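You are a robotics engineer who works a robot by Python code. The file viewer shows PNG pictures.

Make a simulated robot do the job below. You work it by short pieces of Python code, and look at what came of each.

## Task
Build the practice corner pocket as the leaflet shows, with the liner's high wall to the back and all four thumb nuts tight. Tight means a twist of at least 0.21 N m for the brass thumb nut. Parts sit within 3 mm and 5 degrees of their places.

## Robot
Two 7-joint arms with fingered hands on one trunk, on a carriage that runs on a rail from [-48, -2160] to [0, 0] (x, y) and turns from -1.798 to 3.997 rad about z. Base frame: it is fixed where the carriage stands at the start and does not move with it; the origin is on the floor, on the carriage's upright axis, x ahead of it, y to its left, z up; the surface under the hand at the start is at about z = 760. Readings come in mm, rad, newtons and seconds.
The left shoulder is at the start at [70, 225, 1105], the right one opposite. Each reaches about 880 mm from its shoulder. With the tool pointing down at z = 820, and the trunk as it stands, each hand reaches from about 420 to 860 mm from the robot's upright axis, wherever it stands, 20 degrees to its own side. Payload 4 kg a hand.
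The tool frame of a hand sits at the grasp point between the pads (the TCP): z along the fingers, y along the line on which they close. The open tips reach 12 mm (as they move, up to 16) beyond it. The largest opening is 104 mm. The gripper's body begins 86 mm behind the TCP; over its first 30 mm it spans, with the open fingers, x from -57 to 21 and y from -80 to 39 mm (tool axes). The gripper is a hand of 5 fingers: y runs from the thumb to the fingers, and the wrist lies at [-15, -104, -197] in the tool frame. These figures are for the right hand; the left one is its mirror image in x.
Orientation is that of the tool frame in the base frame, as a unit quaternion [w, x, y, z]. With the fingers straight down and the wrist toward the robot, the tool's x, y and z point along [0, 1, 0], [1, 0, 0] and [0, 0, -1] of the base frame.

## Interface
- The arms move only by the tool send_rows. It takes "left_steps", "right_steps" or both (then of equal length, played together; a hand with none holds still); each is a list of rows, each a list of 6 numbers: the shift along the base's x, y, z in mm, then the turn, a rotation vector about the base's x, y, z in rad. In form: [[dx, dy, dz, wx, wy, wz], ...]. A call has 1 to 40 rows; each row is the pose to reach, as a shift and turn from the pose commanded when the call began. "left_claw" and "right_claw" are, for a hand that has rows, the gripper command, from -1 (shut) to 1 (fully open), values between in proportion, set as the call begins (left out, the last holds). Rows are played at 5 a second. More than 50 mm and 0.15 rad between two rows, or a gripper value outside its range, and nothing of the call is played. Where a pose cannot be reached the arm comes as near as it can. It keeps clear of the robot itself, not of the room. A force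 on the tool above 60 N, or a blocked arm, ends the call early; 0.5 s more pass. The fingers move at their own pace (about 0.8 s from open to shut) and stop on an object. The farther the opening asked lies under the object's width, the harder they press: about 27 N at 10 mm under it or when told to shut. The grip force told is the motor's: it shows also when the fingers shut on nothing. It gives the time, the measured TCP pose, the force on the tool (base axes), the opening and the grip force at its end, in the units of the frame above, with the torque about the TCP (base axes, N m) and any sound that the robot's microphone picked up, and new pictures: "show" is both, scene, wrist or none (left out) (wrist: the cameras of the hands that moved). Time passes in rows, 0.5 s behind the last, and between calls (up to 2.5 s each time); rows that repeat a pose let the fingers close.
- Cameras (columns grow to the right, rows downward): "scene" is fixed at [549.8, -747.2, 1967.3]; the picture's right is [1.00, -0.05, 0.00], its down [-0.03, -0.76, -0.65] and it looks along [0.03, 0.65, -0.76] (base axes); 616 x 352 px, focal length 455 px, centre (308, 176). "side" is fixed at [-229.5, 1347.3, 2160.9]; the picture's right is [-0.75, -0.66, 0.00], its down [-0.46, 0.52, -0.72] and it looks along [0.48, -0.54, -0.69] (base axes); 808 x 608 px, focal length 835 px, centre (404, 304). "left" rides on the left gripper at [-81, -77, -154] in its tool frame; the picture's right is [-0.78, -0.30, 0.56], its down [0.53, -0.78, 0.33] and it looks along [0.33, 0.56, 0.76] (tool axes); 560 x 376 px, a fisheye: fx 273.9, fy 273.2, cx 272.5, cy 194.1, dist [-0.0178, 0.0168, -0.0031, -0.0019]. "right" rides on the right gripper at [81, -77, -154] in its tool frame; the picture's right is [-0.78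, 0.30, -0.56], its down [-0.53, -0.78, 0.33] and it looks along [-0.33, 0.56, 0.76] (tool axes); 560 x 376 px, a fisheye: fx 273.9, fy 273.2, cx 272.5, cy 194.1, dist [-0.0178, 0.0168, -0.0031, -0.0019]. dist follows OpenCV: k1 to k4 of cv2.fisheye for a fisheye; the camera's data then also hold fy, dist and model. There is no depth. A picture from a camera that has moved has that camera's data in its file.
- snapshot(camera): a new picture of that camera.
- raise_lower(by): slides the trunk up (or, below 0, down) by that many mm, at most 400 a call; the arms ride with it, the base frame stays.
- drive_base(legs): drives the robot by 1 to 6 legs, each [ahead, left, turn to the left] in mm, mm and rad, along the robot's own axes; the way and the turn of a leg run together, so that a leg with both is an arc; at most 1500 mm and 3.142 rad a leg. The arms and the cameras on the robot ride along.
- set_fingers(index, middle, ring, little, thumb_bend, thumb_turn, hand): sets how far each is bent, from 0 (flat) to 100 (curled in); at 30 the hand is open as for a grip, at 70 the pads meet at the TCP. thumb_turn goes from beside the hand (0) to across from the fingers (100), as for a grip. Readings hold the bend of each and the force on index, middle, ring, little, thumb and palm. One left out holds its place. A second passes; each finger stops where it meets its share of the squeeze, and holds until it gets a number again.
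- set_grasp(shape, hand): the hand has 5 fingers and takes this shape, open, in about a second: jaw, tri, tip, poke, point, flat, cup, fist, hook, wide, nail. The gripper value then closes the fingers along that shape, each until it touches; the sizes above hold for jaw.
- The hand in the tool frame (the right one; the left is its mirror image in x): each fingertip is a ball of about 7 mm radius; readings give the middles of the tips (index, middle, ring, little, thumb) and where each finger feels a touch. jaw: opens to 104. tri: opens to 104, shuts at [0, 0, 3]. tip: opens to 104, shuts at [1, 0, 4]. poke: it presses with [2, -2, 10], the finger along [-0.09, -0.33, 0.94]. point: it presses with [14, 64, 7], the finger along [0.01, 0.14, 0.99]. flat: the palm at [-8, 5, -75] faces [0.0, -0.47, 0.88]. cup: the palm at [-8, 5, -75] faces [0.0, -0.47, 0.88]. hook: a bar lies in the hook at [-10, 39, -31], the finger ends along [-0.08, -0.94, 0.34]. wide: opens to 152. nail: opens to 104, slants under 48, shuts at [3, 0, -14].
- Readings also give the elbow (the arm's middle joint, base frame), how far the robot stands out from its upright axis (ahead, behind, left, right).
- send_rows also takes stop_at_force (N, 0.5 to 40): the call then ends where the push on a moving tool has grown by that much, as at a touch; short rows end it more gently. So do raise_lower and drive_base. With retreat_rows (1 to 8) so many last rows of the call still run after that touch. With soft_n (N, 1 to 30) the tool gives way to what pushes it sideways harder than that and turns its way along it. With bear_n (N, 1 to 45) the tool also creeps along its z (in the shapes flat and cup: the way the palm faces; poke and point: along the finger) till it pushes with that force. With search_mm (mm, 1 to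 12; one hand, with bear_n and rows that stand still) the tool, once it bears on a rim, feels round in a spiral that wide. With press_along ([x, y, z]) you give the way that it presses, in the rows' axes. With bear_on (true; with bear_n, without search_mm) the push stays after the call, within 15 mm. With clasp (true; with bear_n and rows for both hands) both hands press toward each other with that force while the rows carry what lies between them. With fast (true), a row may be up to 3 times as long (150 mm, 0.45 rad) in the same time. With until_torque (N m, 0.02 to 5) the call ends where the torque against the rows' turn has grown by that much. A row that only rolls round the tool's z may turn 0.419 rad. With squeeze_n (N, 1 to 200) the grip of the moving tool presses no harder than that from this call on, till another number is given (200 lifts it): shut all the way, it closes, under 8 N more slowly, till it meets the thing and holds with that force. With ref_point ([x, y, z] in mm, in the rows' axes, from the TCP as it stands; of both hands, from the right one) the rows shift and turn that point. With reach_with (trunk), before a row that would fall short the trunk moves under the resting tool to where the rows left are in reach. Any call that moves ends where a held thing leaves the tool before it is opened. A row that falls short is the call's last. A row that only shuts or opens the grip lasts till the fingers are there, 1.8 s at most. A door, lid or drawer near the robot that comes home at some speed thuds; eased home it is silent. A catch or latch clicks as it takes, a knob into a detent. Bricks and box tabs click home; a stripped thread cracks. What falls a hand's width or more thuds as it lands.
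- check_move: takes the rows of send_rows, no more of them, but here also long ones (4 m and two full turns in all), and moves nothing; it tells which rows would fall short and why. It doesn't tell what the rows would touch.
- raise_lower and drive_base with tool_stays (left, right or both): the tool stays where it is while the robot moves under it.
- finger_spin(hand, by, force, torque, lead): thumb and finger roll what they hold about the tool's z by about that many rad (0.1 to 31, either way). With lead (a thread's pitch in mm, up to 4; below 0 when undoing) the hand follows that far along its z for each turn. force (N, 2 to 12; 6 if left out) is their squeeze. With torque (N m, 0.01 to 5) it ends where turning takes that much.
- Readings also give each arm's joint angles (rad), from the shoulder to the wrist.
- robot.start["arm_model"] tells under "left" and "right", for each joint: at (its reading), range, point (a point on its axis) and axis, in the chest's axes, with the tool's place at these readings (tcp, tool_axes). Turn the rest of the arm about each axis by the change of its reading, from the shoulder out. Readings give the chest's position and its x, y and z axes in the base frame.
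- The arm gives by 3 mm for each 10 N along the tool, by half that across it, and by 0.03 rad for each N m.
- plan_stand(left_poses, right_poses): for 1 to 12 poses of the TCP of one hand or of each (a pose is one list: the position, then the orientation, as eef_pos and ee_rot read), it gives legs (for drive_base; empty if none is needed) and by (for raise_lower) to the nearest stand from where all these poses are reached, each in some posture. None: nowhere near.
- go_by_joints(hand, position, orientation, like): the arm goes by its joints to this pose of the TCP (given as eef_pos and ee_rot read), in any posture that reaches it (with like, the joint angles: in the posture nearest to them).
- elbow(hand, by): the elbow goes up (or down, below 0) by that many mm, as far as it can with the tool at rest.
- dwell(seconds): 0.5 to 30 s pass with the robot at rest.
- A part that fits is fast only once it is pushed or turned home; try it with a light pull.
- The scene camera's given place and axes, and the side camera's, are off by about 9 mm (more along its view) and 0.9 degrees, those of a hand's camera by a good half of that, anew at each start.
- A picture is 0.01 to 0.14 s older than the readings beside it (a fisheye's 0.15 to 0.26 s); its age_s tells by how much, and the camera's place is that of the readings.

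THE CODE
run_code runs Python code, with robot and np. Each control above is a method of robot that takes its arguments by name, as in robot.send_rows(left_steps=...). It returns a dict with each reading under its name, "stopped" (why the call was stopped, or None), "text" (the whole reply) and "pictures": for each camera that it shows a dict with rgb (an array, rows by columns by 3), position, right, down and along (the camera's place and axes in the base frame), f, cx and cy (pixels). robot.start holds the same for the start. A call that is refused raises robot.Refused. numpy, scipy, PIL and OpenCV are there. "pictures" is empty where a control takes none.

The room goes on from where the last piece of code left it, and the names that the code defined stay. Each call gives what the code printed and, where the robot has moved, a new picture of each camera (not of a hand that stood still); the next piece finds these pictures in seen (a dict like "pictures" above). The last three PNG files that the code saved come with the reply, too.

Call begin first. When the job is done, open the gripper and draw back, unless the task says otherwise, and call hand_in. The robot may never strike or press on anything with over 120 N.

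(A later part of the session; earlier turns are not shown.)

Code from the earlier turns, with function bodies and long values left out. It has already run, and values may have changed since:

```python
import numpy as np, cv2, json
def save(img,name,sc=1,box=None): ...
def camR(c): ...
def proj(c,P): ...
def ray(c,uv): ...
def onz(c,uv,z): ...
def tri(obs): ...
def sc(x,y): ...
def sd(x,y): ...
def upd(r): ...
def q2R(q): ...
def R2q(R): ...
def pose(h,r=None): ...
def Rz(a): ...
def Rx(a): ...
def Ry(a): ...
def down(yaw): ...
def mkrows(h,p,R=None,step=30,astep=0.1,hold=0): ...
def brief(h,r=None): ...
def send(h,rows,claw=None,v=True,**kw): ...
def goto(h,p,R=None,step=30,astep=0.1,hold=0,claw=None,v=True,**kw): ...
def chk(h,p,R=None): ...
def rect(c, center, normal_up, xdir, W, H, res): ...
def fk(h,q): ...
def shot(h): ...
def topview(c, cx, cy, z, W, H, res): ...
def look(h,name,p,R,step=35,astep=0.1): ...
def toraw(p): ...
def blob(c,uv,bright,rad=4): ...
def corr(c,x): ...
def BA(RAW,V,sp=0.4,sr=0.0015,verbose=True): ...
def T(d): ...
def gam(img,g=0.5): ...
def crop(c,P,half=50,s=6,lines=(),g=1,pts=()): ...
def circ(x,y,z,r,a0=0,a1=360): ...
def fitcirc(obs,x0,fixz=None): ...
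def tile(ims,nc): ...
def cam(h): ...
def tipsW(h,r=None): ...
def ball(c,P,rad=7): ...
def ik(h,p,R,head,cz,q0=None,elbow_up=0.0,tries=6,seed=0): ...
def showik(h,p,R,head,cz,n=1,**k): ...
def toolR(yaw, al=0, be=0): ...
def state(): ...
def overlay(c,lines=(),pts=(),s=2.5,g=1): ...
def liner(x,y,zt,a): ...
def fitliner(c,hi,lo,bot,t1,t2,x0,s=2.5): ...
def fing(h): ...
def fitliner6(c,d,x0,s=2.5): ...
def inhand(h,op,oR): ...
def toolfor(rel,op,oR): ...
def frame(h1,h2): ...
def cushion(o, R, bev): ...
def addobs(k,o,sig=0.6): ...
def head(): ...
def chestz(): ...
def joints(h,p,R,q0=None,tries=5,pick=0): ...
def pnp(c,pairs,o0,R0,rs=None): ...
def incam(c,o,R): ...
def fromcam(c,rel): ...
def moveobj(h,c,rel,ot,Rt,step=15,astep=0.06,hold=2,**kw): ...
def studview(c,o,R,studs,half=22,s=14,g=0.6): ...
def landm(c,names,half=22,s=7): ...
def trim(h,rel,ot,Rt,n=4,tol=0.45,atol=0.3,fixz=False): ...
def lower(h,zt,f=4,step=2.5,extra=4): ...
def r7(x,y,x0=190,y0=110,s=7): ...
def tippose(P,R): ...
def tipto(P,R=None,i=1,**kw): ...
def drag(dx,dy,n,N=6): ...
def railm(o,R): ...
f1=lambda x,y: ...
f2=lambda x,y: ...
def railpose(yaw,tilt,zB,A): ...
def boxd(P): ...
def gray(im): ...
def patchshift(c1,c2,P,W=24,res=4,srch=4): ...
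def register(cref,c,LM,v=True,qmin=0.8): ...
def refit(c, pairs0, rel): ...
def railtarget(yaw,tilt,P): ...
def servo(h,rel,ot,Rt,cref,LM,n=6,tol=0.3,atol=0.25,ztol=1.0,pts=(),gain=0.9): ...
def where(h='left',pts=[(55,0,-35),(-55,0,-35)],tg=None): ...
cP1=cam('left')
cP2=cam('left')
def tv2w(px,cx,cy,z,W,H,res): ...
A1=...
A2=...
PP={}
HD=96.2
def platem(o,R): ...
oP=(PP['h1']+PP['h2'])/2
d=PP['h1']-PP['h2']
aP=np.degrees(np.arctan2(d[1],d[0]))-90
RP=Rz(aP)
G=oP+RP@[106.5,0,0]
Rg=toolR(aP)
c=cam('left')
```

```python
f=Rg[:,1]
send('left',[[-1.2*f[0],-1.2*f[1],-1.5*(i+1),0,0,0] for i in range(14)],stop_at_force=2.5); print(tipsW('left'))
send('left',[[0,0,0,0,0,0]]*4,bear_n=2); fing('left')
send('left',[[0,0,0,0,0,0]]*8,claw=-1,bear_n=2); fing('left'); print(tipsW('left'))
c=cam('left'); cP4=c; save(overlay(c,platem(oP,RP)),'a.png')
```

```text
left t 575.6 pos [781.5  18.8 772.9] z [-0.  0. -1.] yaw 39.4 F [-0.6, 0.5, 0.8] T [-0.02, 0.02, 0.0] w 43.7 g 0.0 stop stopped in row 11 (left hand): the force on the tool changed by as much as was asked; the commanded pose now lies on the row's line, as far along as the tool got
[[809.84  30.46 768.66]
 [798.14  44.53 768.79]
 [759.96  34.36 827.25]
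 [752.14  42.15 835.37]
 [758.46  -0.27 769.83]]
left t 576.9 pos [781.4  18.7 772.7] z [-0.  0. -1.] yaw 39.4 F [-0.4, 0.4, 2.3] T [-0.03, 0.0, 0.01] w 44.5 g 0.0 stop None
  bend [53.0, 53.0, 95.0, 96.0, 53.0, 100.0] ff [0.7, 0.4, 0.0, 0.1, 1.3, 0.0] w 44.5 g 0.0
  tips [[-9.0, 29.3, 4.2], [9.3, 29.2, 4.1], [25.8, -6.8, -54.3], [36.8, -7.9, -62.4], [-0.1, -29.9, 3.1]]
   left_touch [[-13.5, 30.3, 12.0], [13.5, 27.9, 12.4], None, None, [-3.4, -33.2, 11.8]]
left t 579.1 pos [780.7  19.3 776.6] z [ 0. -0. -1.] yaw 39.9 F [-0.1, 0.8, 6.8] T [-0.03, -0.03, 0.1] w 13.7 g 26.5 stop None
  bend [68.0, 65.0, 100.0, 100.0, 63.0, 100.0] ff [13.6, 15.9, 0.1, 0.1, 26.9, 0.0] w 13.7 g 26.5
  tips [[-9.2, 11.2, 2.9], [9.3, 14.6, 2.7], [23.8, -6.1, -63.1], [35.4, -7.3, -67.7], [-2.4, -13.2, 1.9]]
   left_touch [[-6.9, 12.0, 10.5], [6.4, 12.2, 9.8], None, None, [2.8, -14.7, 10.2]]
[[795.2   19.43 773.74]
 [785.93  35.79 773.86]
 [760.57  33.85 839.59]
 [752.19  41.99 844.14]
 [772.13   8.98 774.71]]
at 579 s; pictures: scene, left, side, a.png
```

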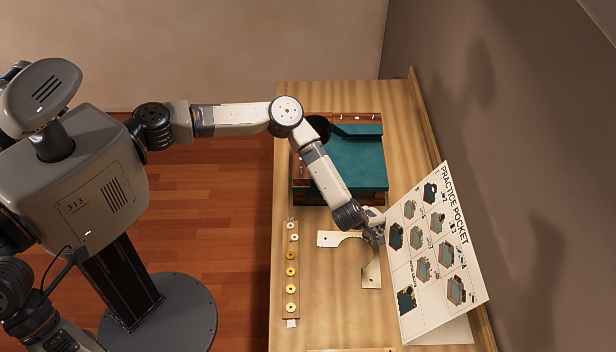

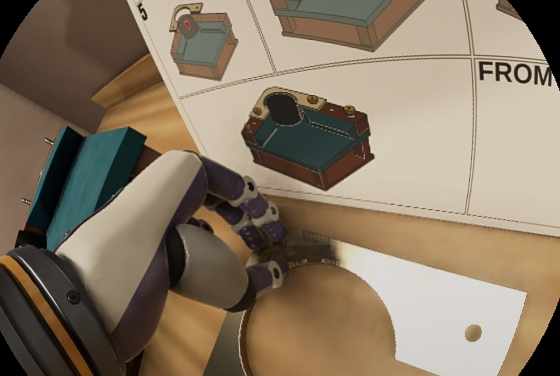

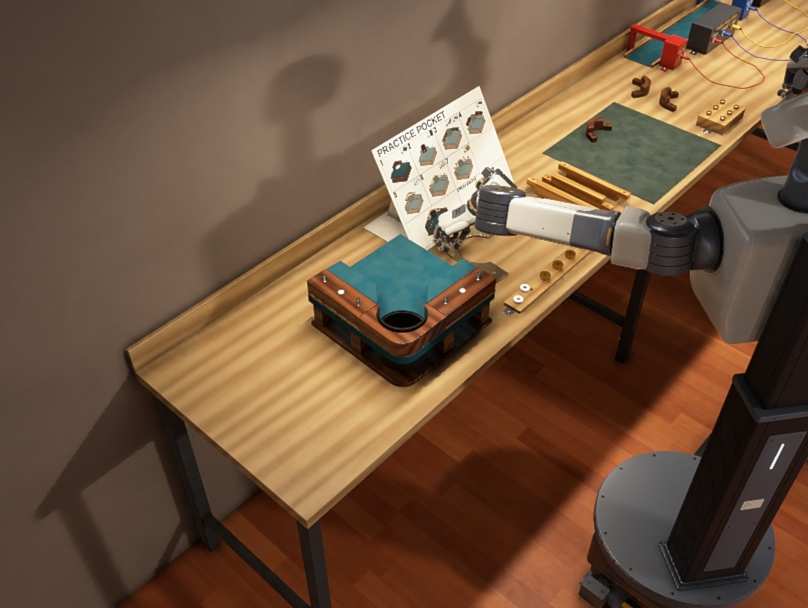

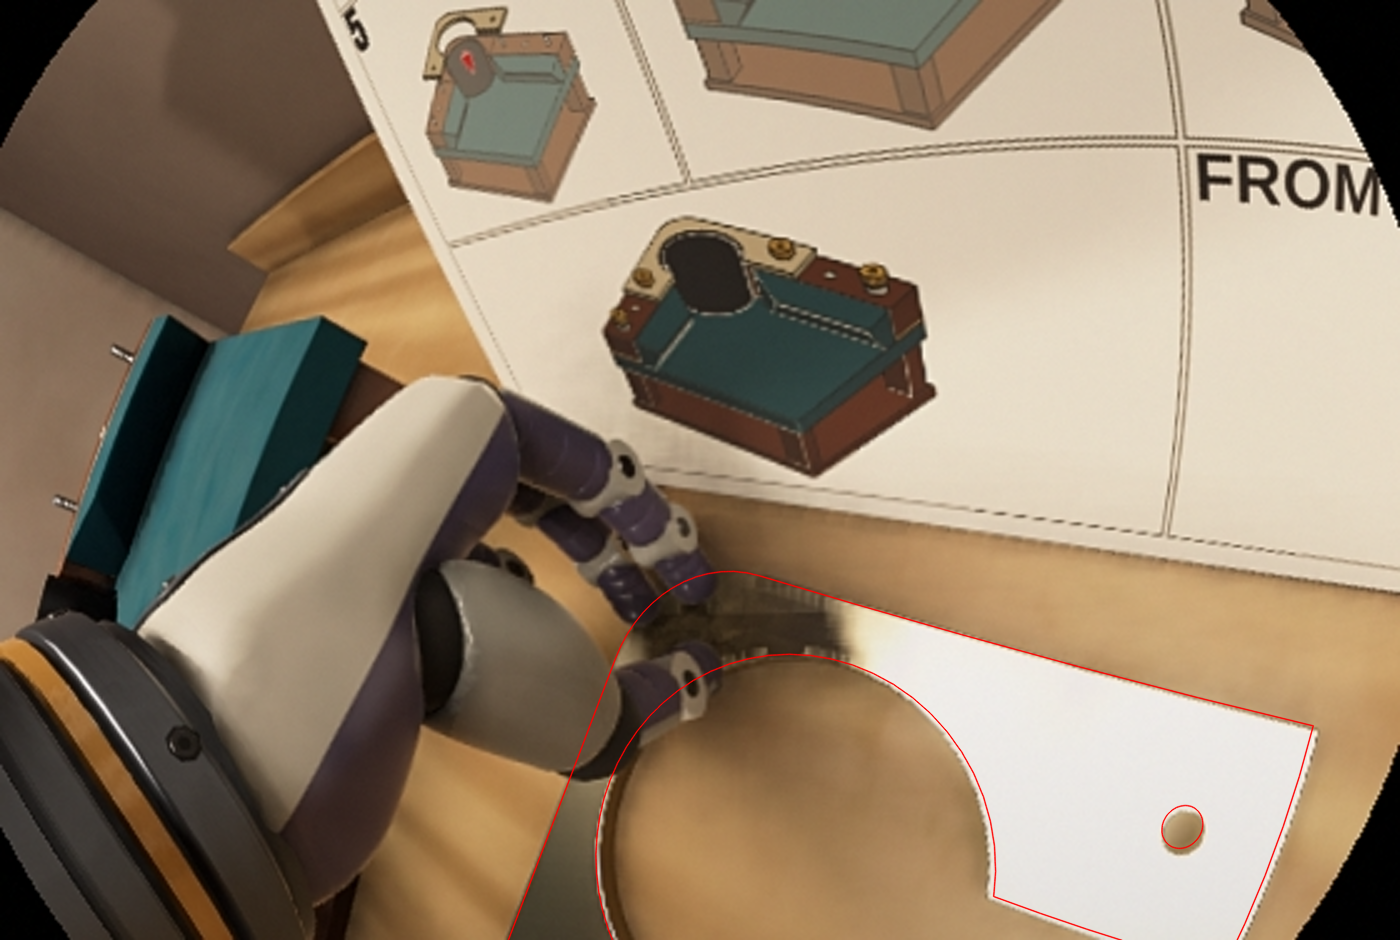

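```python
send('left',[[0,0,1,0,0,0]]*4,claw=-0.15)
send('left',[[0,0,10,0,0,0],[0,0,25,0,0,0]])
goto('left',[740,-12,830],Rg)
upd(robot.set_grasp(shape='nail',hand='left')); fing('left')
for cl in(-0.15,-0.3,-0.5):
    send('left',[[0,0,0,0,0,0]]*4,claw=cl,v=False); fing('left')
send('left',[[0,0,0,0,0,0]]*4,claw=-0.2,v=False); fing('left')
c=cam('left'); save(overlay(c,platem(oP,RP),tipsW('left')[[0,4]]),'a.png')
```

```text
left t 580.4 pos [779.9  19.6 773.3] z [-0.  0. -1.] yaw 39.7 F [0.1, 0.4, 0.6] T [0.0, 0.03, 0.02] w 45.0 g 0.1 stop None
left t 581.3 pos [781.2  20.5 800.5] z [-0.  0. -1.] yaw 39.7 F [0.4, -0.5, 0.4] T [0.04, -0.02, 0.01] w 45.0 g 0.0 stop None
left t 582.4 pos [739.2 -11.7 827.7] z [ 0.   -0.01 -1.  ] yaw 39.6 F [-0.4, -0.3, 0.0] T [0.01, -0.01, -0.02] w 44.8 g 0.1 stop None
  bend [32.0, 92.0, 95.0, 96.0, 33.0, 98.0] ff [0.1, 0.0, 0.1, 0.0, 0.1, 0.0] w 95.6 g 0.1
  tips [[-1.0, 54.8, 2.7], [9.3, -3.0, -45.0], [24.8, -8.0, -54.7], [37.0, -7.4, -62.5], [0.3, -59.0, 1.8]]
  bend [62.0, 93.0, 95.0, 96.0, 41.0, 100.0] ff [0.1, 0.0, 0.0, 0.1, 0.0, 0.0] w 43.1 g 0.0
  tips [[-1.2, 29.2, -13.4], [8.9, -3.7, -46.5], [24.8, -8.0, -54.7], [35.7, -7.8, -61.0], [-0.8, -30.1, -14.4]]
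  bend [67.0, 93.0, 95.0, 96.0, 46.0, 100.0] ff [0.0, 0.0, 0.1, 0.0, 0.0, 0.0] w 36.0 g 0.1
  tips [[-1.8, 25.5, -13.1], [8.9, -3.7, -46.5], [24.8, -8.0, -54.7], [35.7, -7.8, -61.0], [-0.7, -26.5, -15.3]]
  bend [71.0, 93.0, 95.0, 96.0, 50.0, 100.0] ff [0.0, 0.1, 0.1, 0.0, 0.1, 0.0] w 25.8 g 0.0
  tips [[-2.4, 20.7, -12.5], [8.9, -3.7, -46.5], [24.8, -8.0, -54.7], [35.7, -7.8, -61.0], [-1.9, -21.2, -14.9]]
  bend [64.0, 93.0, 95.0, 96.0, 42.0, 100.0] ff [0.0, 0.1, 0.0, 0.0, 0.0, 0.0] w 40.7 g 0.1
  tips [[-0.6, 27.2, -13.3], [8.9, -3.7, -46.5], [24.8, -8.0, -54.7], [35.7, -7.8, -61.0], [-1.1, -28.1, -15.0]]
at 589 s; pictures: scene, left, side, a.png
```

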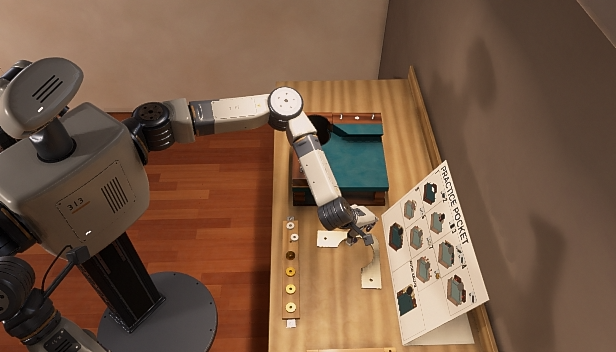

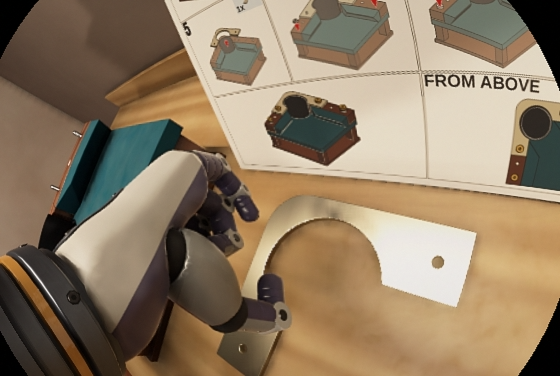

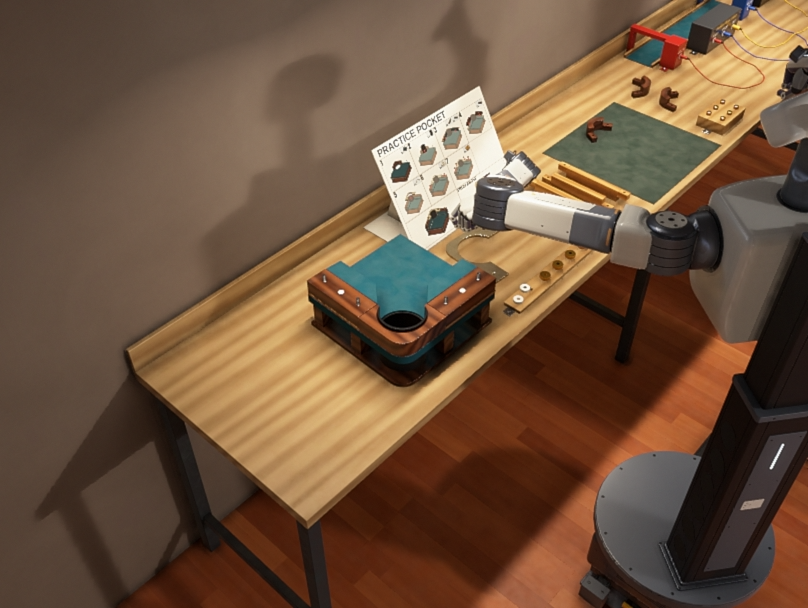

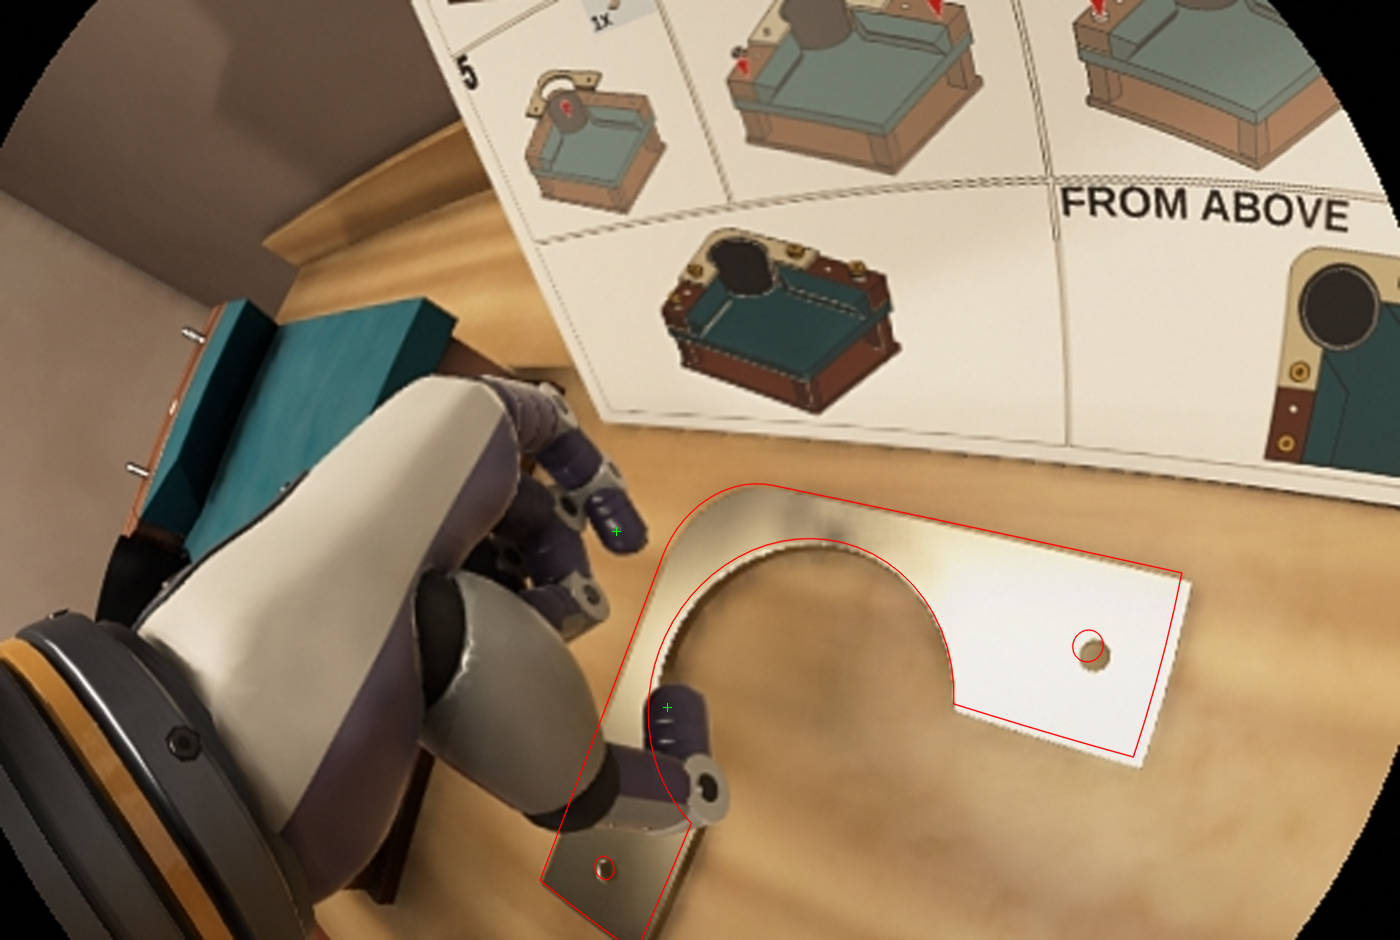

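```python
h2_=onz(c,blob(c,toraw((1094,655)),False,rad=8),768); h1_=onz(c,blob(c,toraw((606,870)),False,rad=6),768); print(h1_,h2_,np.linalg.norm(h1_-h2_))
G=oP+RP@[105,0,0]; l=Rg[:,0]; G=G+1.0*l
goto('left',[G[0]-8,G[1]-6,795],Rg); goto('left',[G[0],G[1],772],Rg,step=10,hold=3); print(tipsW('left')[[0,4]])
c=cam('left'); save(overlay(c,platem(oP,RP),[p-[0,0,p[2]-768] for p in tipsW('left')[[0,4]]]),'a.png')
h2_=onz(c,blob(c,proj(c,h2_)[0],False,rad=11),768); print(h2_)
```

```text
[638.1   25.82 768.  ] [ 760.04 -123.87  768.  ] 193.07240615524844
left t 590.1 pos [771.8  11.6 795.7] z [-0.  0. -1.] yaw 39.6 F [-0.6, -0.4, 1.0] T [-0.01, 0.03, 0.02] w 40.4 g 0.2 stop None
left t 591.4 pos [780.5  21.8 771.9] z [ 0.  0. -1.] yaw 40.2 F [-0.5, -0.2, -0.6] T [-0.01, -0.02, 0.02] w 40.4 g 0.0 stop None
[[801.63  38.89 785.27]
 [759.71   2.81 786.83]]
[ 761.19 -123.03  768.  ]
at 591 s; pictures: scene, left, side, a.png
```

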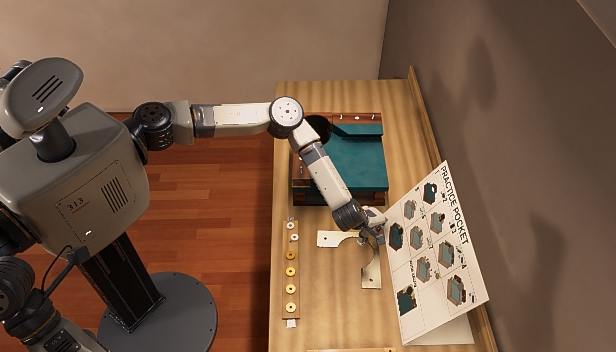

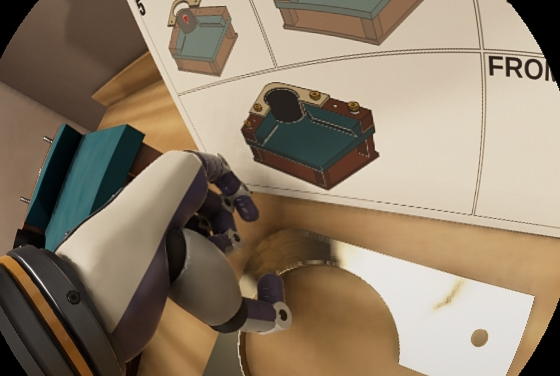

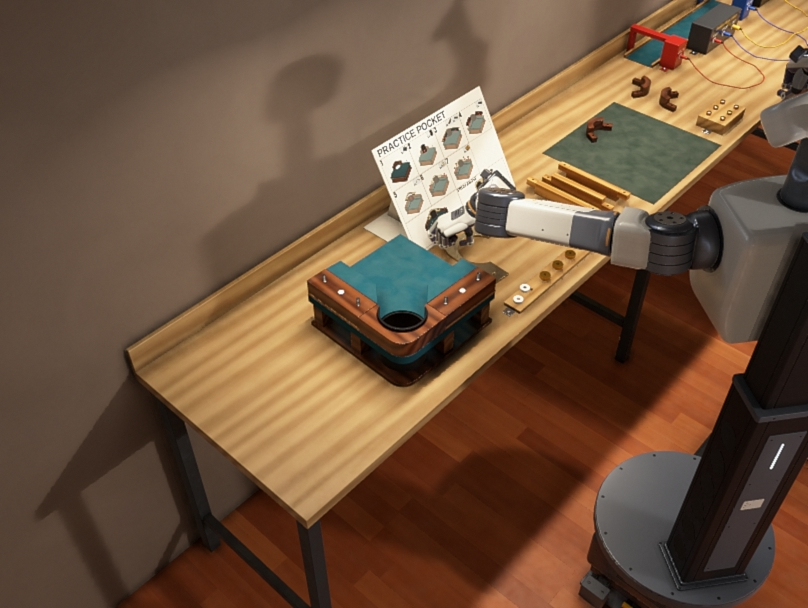

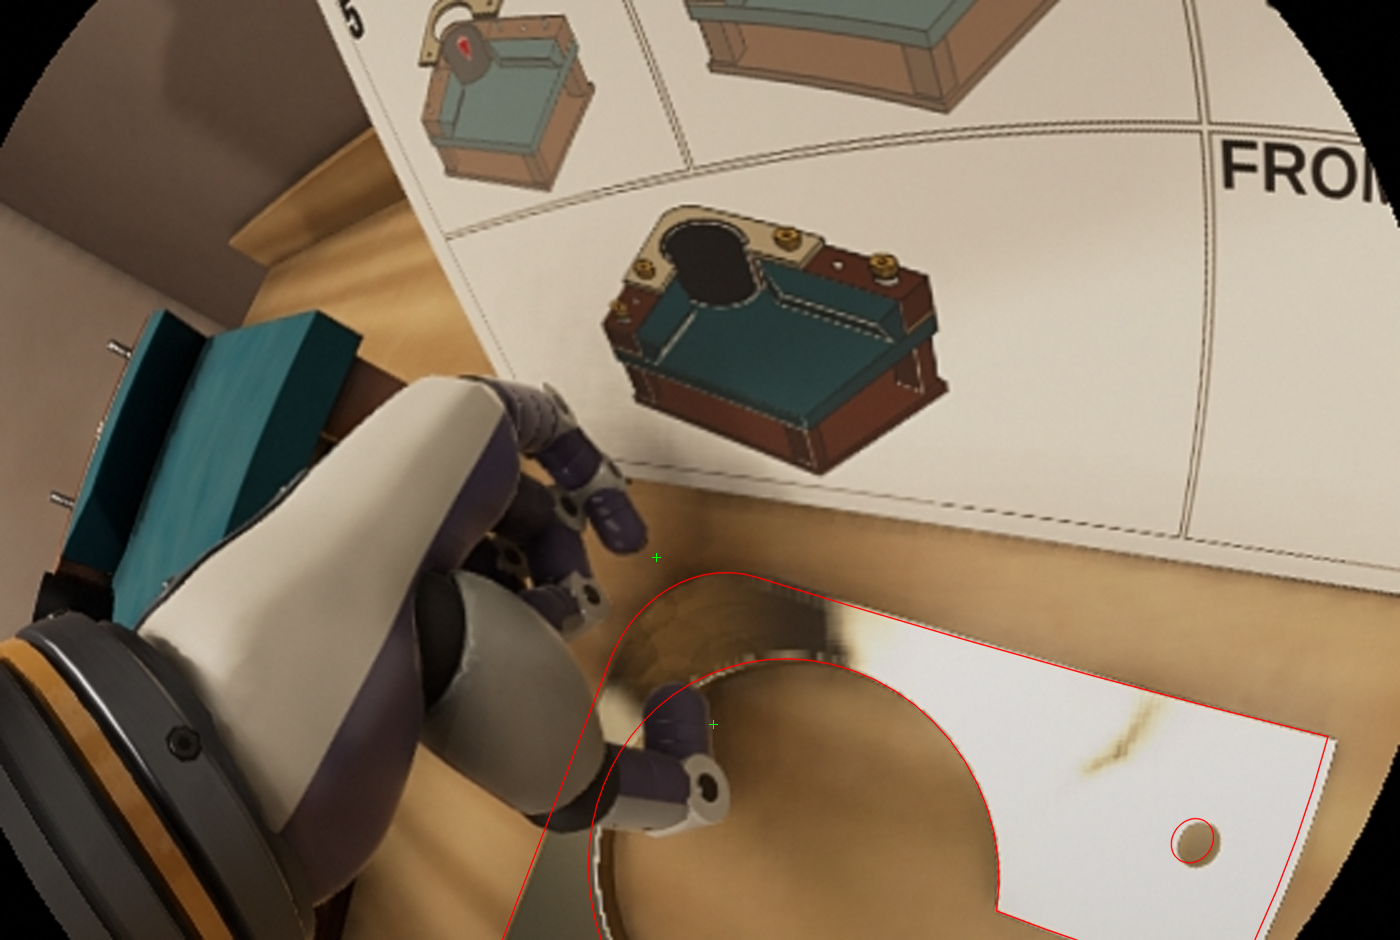

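```python
send('left',[[0.5,-1.0,-1.5*(i+1),0,0,0] for i in range(16)],stop_at_force=2.5); print(tipsW('left')[[0,4]])
send('left',[[0,0,0,0,0,0]]*5,bear_n=3); fing('left')
send('left',[[0,0,0,0,0,0]]*8,claw=-1,bear_n=3,squeeze_n=5); fing('left'); print(tipsW('left')[[0,4]])
c=cam('left'); cP4=c; save(overlay(c,platem(oP,RP)),'a.png')
```

```text
left t 595.0 pos [781.9  22.5 754.3] z [ 0.  0. -1.] yaw 40.2 F [-0.8, -0.4, 1.1] T [-0.02, 0.02, 0.02] w 42.0 g 0.2 stop stopped in row 15 (left hand): the force on the tool changed by as much as was asked; the commanded pose now lies on the row's line, as far along as the tool got
[[803.79  39.45 768.27]
 [760.22   3.02 768.72]]
left t 596.2 pos [782.2  22.8 754.3] z [ 0.  0. -1.] yaw 40.1 F [0.3, 0.6, 2.2] T [0.01, -0.09, 0.02] w 41.6 g 0.2 stop None
  bend [64.0, 93.0, 95.0, 96.0, 42.0, 100.0] ff [2.6, 0.0, 0.0, 0.0, 0.1, 0.0] w 41.6 g 0.2
  tips [[-1.2, 27.7, -13.9], [8.9, -3.7, -46.5], [24.8, -8.0, -54.7], [35.7, -7.8, -61.0], [-0.9, -29.1, -14.5]]
   left_touch [[-4.6, 23.6, -6.5], None, None, None, None]
left t 598.8 pos [781.8  22.1 753.8] z [ 0.  0. -1.] yaw 40.2 F [-0.5, -0.7, 2.6] T [-0.05, -0.02, 0.03] w 26.1 g 5.2 stop None
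  bend [72.0, 100.0, 100.0, 100.0, 50.0, 100.0] ff [7.8, 0.0, 0.0, 0.0, 7.3, 0.0] w 26.1 g 5.2
  tips [[-3.5, 16.8, -13.3], [8.6, -3.2, -56.8], [23.9, -5.0, -64.3], [36.1, -7.6, -69.8], [-2.0, -25.1, -14.5]]
   left_touch [[-4.4, 11.5, -11.6], None, None, None, [0.2, -18.7, -10.8]]
[[796.86  30.26 767.15]
 [763.88   4.36 768.24]]
at 599 s; pictures: scene, left, side, a.png
```

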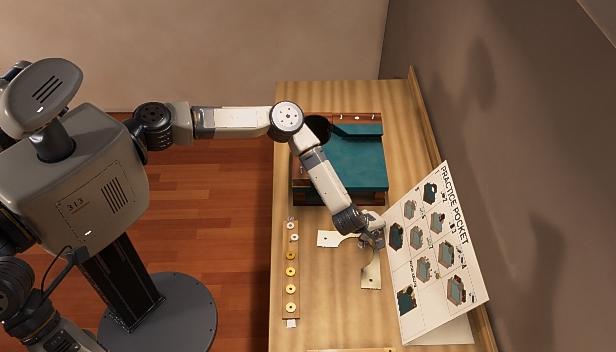

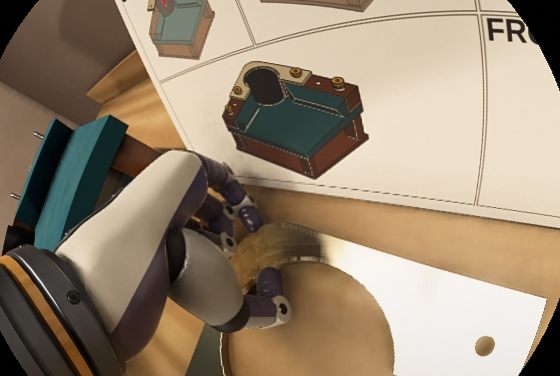

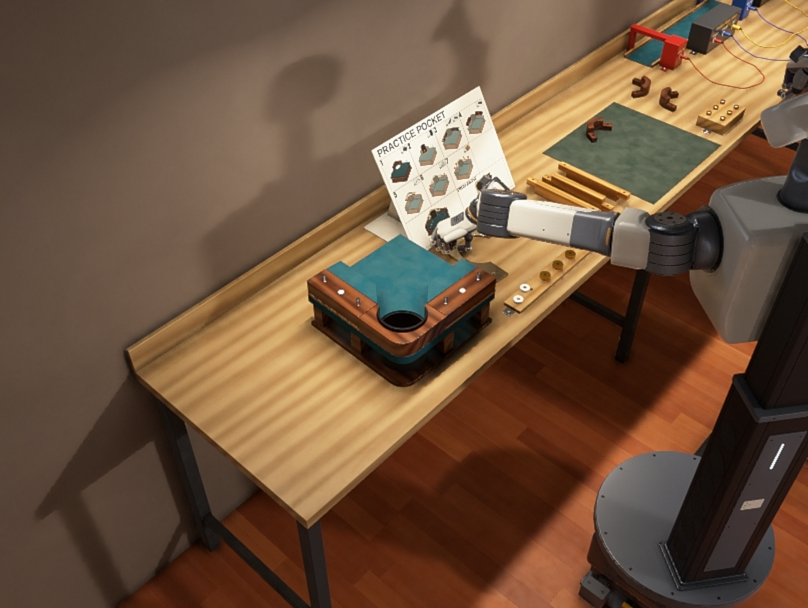

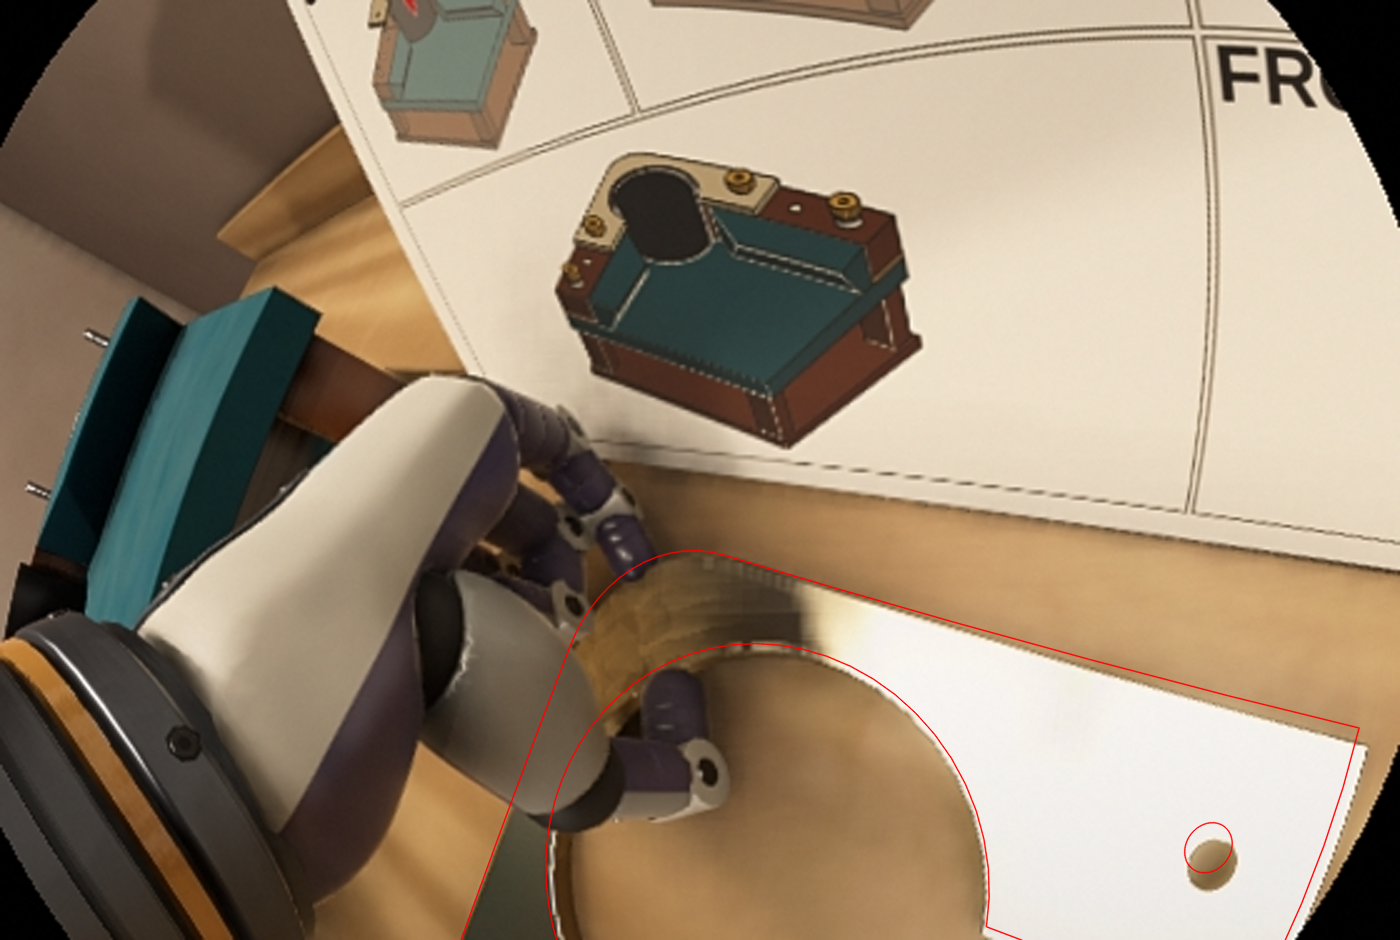

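```python
send('left',[[0,0,0,0,0,0]]*5,bear_n=5,squeeze_n=14); fing('left')
cP4=cam('left')
send('left',[[0,0,2*(i+1),0,0,0] for i in range(7)]+[[0,0,14,0,0,0]]*3); fing('left')
c=cam('left'); save(overlay(c,platem(oP,RP)),'a.png')
print(blob(cP4,toraw((1212,865)),False,rad=12))
```

```text
left t 600.0 pos [780.8  21.7 753.6] z [-0. -0. -1.] yaw 40.2 F [-2.0, -1.6, 4.2] T [-0.05, 0.11, 0.08] w 23.7 g 14.0 stop None
  bend [72.0, 100.0, 100.0, 100.0, 50.0, 100.0] ff [15.0, 0.1, 0.1, 0.1, 18.1, 0.0] w 23.7 g 14.0
  tips [[-1.8, 17.6, -12.9], [9.0, -2.8, -58.4], [25.1, -5.2, -64.9], [37.7, -5.3, -70.2], [-2.3, -22.4, -13.5]]
   left_touch [[-3.1, 12.1, -10.5], None, None, None, [0.9, -17.8, -7.4]]
left t 602.1 pos [782.7  22.2 764.9] z [ 0.  0. -1.] yaw 40.2 F [-0.2, -0.2, -2.3] T [0.05, -0.09, 0.0] w 22.9 g 14.1 stop None
  bend [72.0, 100.0, 100.0, 100.0, 50.0, 100.0] ff [14.6, 0.1, 0.0, 0.1, 15.4, 0.2] w 22.9 g 14.1
  tips [[-1.8, 16.7, -13.5], [9.1, -2.9, -59.1], [24.6, -4.4, -65.8], [37.3, -6.0, -71.0], [-0.8, -23.0, -12.5]]
   left_touch [[-3.8, 13.6, -8.9], None, None, None, [-1.7, -17.3, -8.8]]
[482.5 345.4]
at 602 s; pictures: scene, left, side, a.png
```

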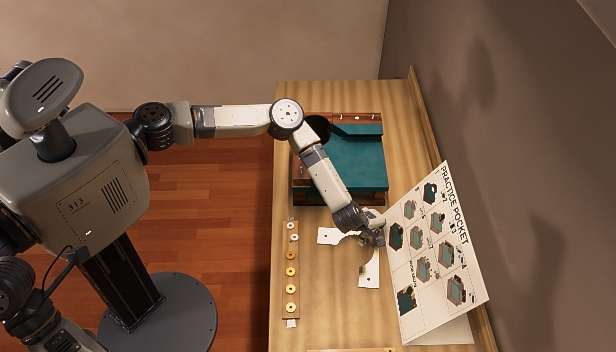

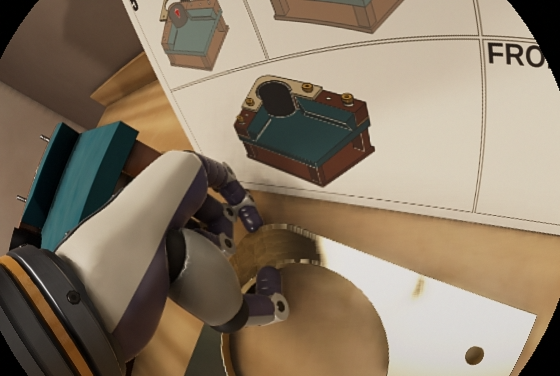

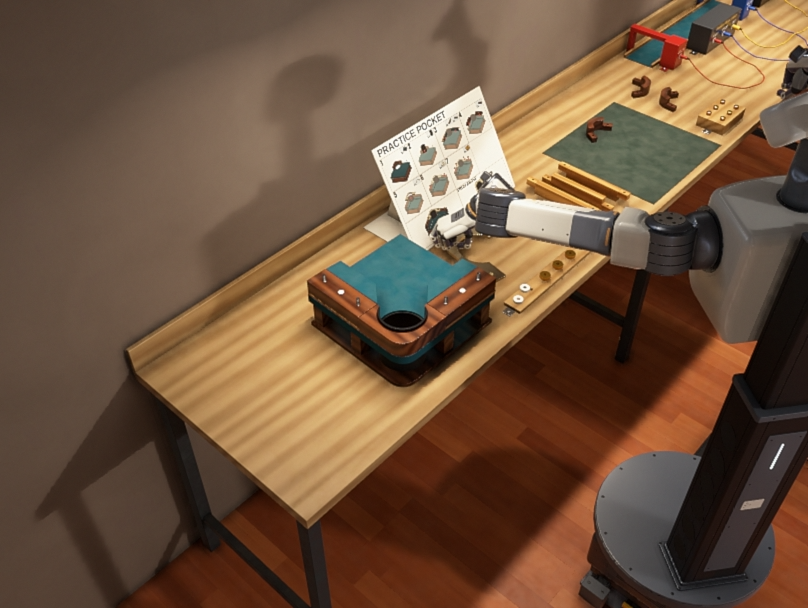

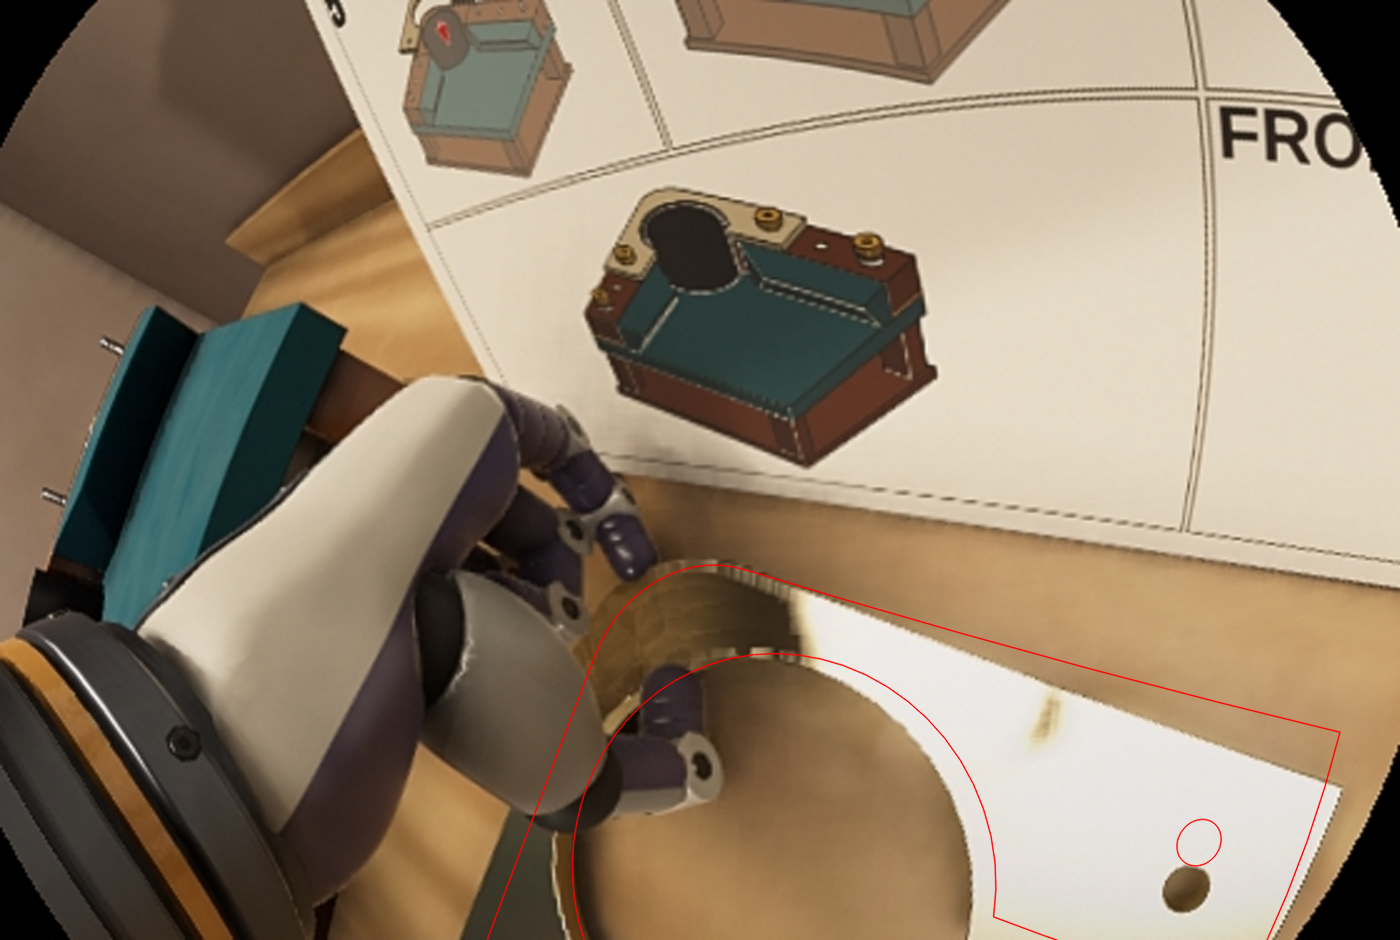

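```python
u0=blob(c,toraw((1186,890)),False,rad=12); print(u0)
r=upd(robot.dwell(seconds=1.5)); brief('left'); c=cam('left'); print(blob(c,u0,False,rad=12))
send('left',[[0,0,2*(i+1),0,0,0] for i in range(6)]+[[0,0,12,0,0,0]]*5); fing('left')
c=cam('left'); print(blob(c,u0,False,rad=12)); save(overlay(c),'a.png')
s=robot.snapshot(camera='scene')['pictures']['scene']; s2=robot.snapshot(camera='side')['pictures']['side']
save(tile([cv2.resize(s['rgb'][205:295,305:395],None,fx=9,fy=9,interpolation=cv2.INTER_CUBIC),cv2.resize(s2['rgb'][205:295,425:515],None,fx=9,fy=9,interpolation=cv2.INTER_CUBIC)],2),'b.png')
```

```text
[474.18 355.74]
left t 603.6 pos [782.6  22.1 764.8] z [ 0.  0. -1.] yaw 40.2 F [-0.6, 0.5, -2.3] T [0.05, -0.1, 0.02] w 22.9 g 14.5 stop None
[473.93 355.83]
left t 605.9 pos [783.4  23.  777.2] z [ 0.  0. -1.] yaw 40.2 F [0.6, -0.1, -2.5] T [0.05, -0.11, 0.0] w 22.9 g 14.5 stop None
  bend [72.0, 100.0, 100.0, 100.0, 50.0, 100.0] ff [14.7, 0.0, 0.0, 0.0, 15.7, 0.1] w 22.9 g 14.5
  tips [[-1.9, 17.5, -12.8], [9.1, -2.9, -59.1], [24.6, -4.4, -65.8], [37.3, -6.0, -71.0], [-0.8, -23.0, -12.5]]
   left_touch [[-3.8, 12.9, -8.0], None, None, None, [-1.9, -17.1, -6.9]]
[470.94 351.48]
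at 606 s; pictures: scene, left, side, a.png, b.png
```

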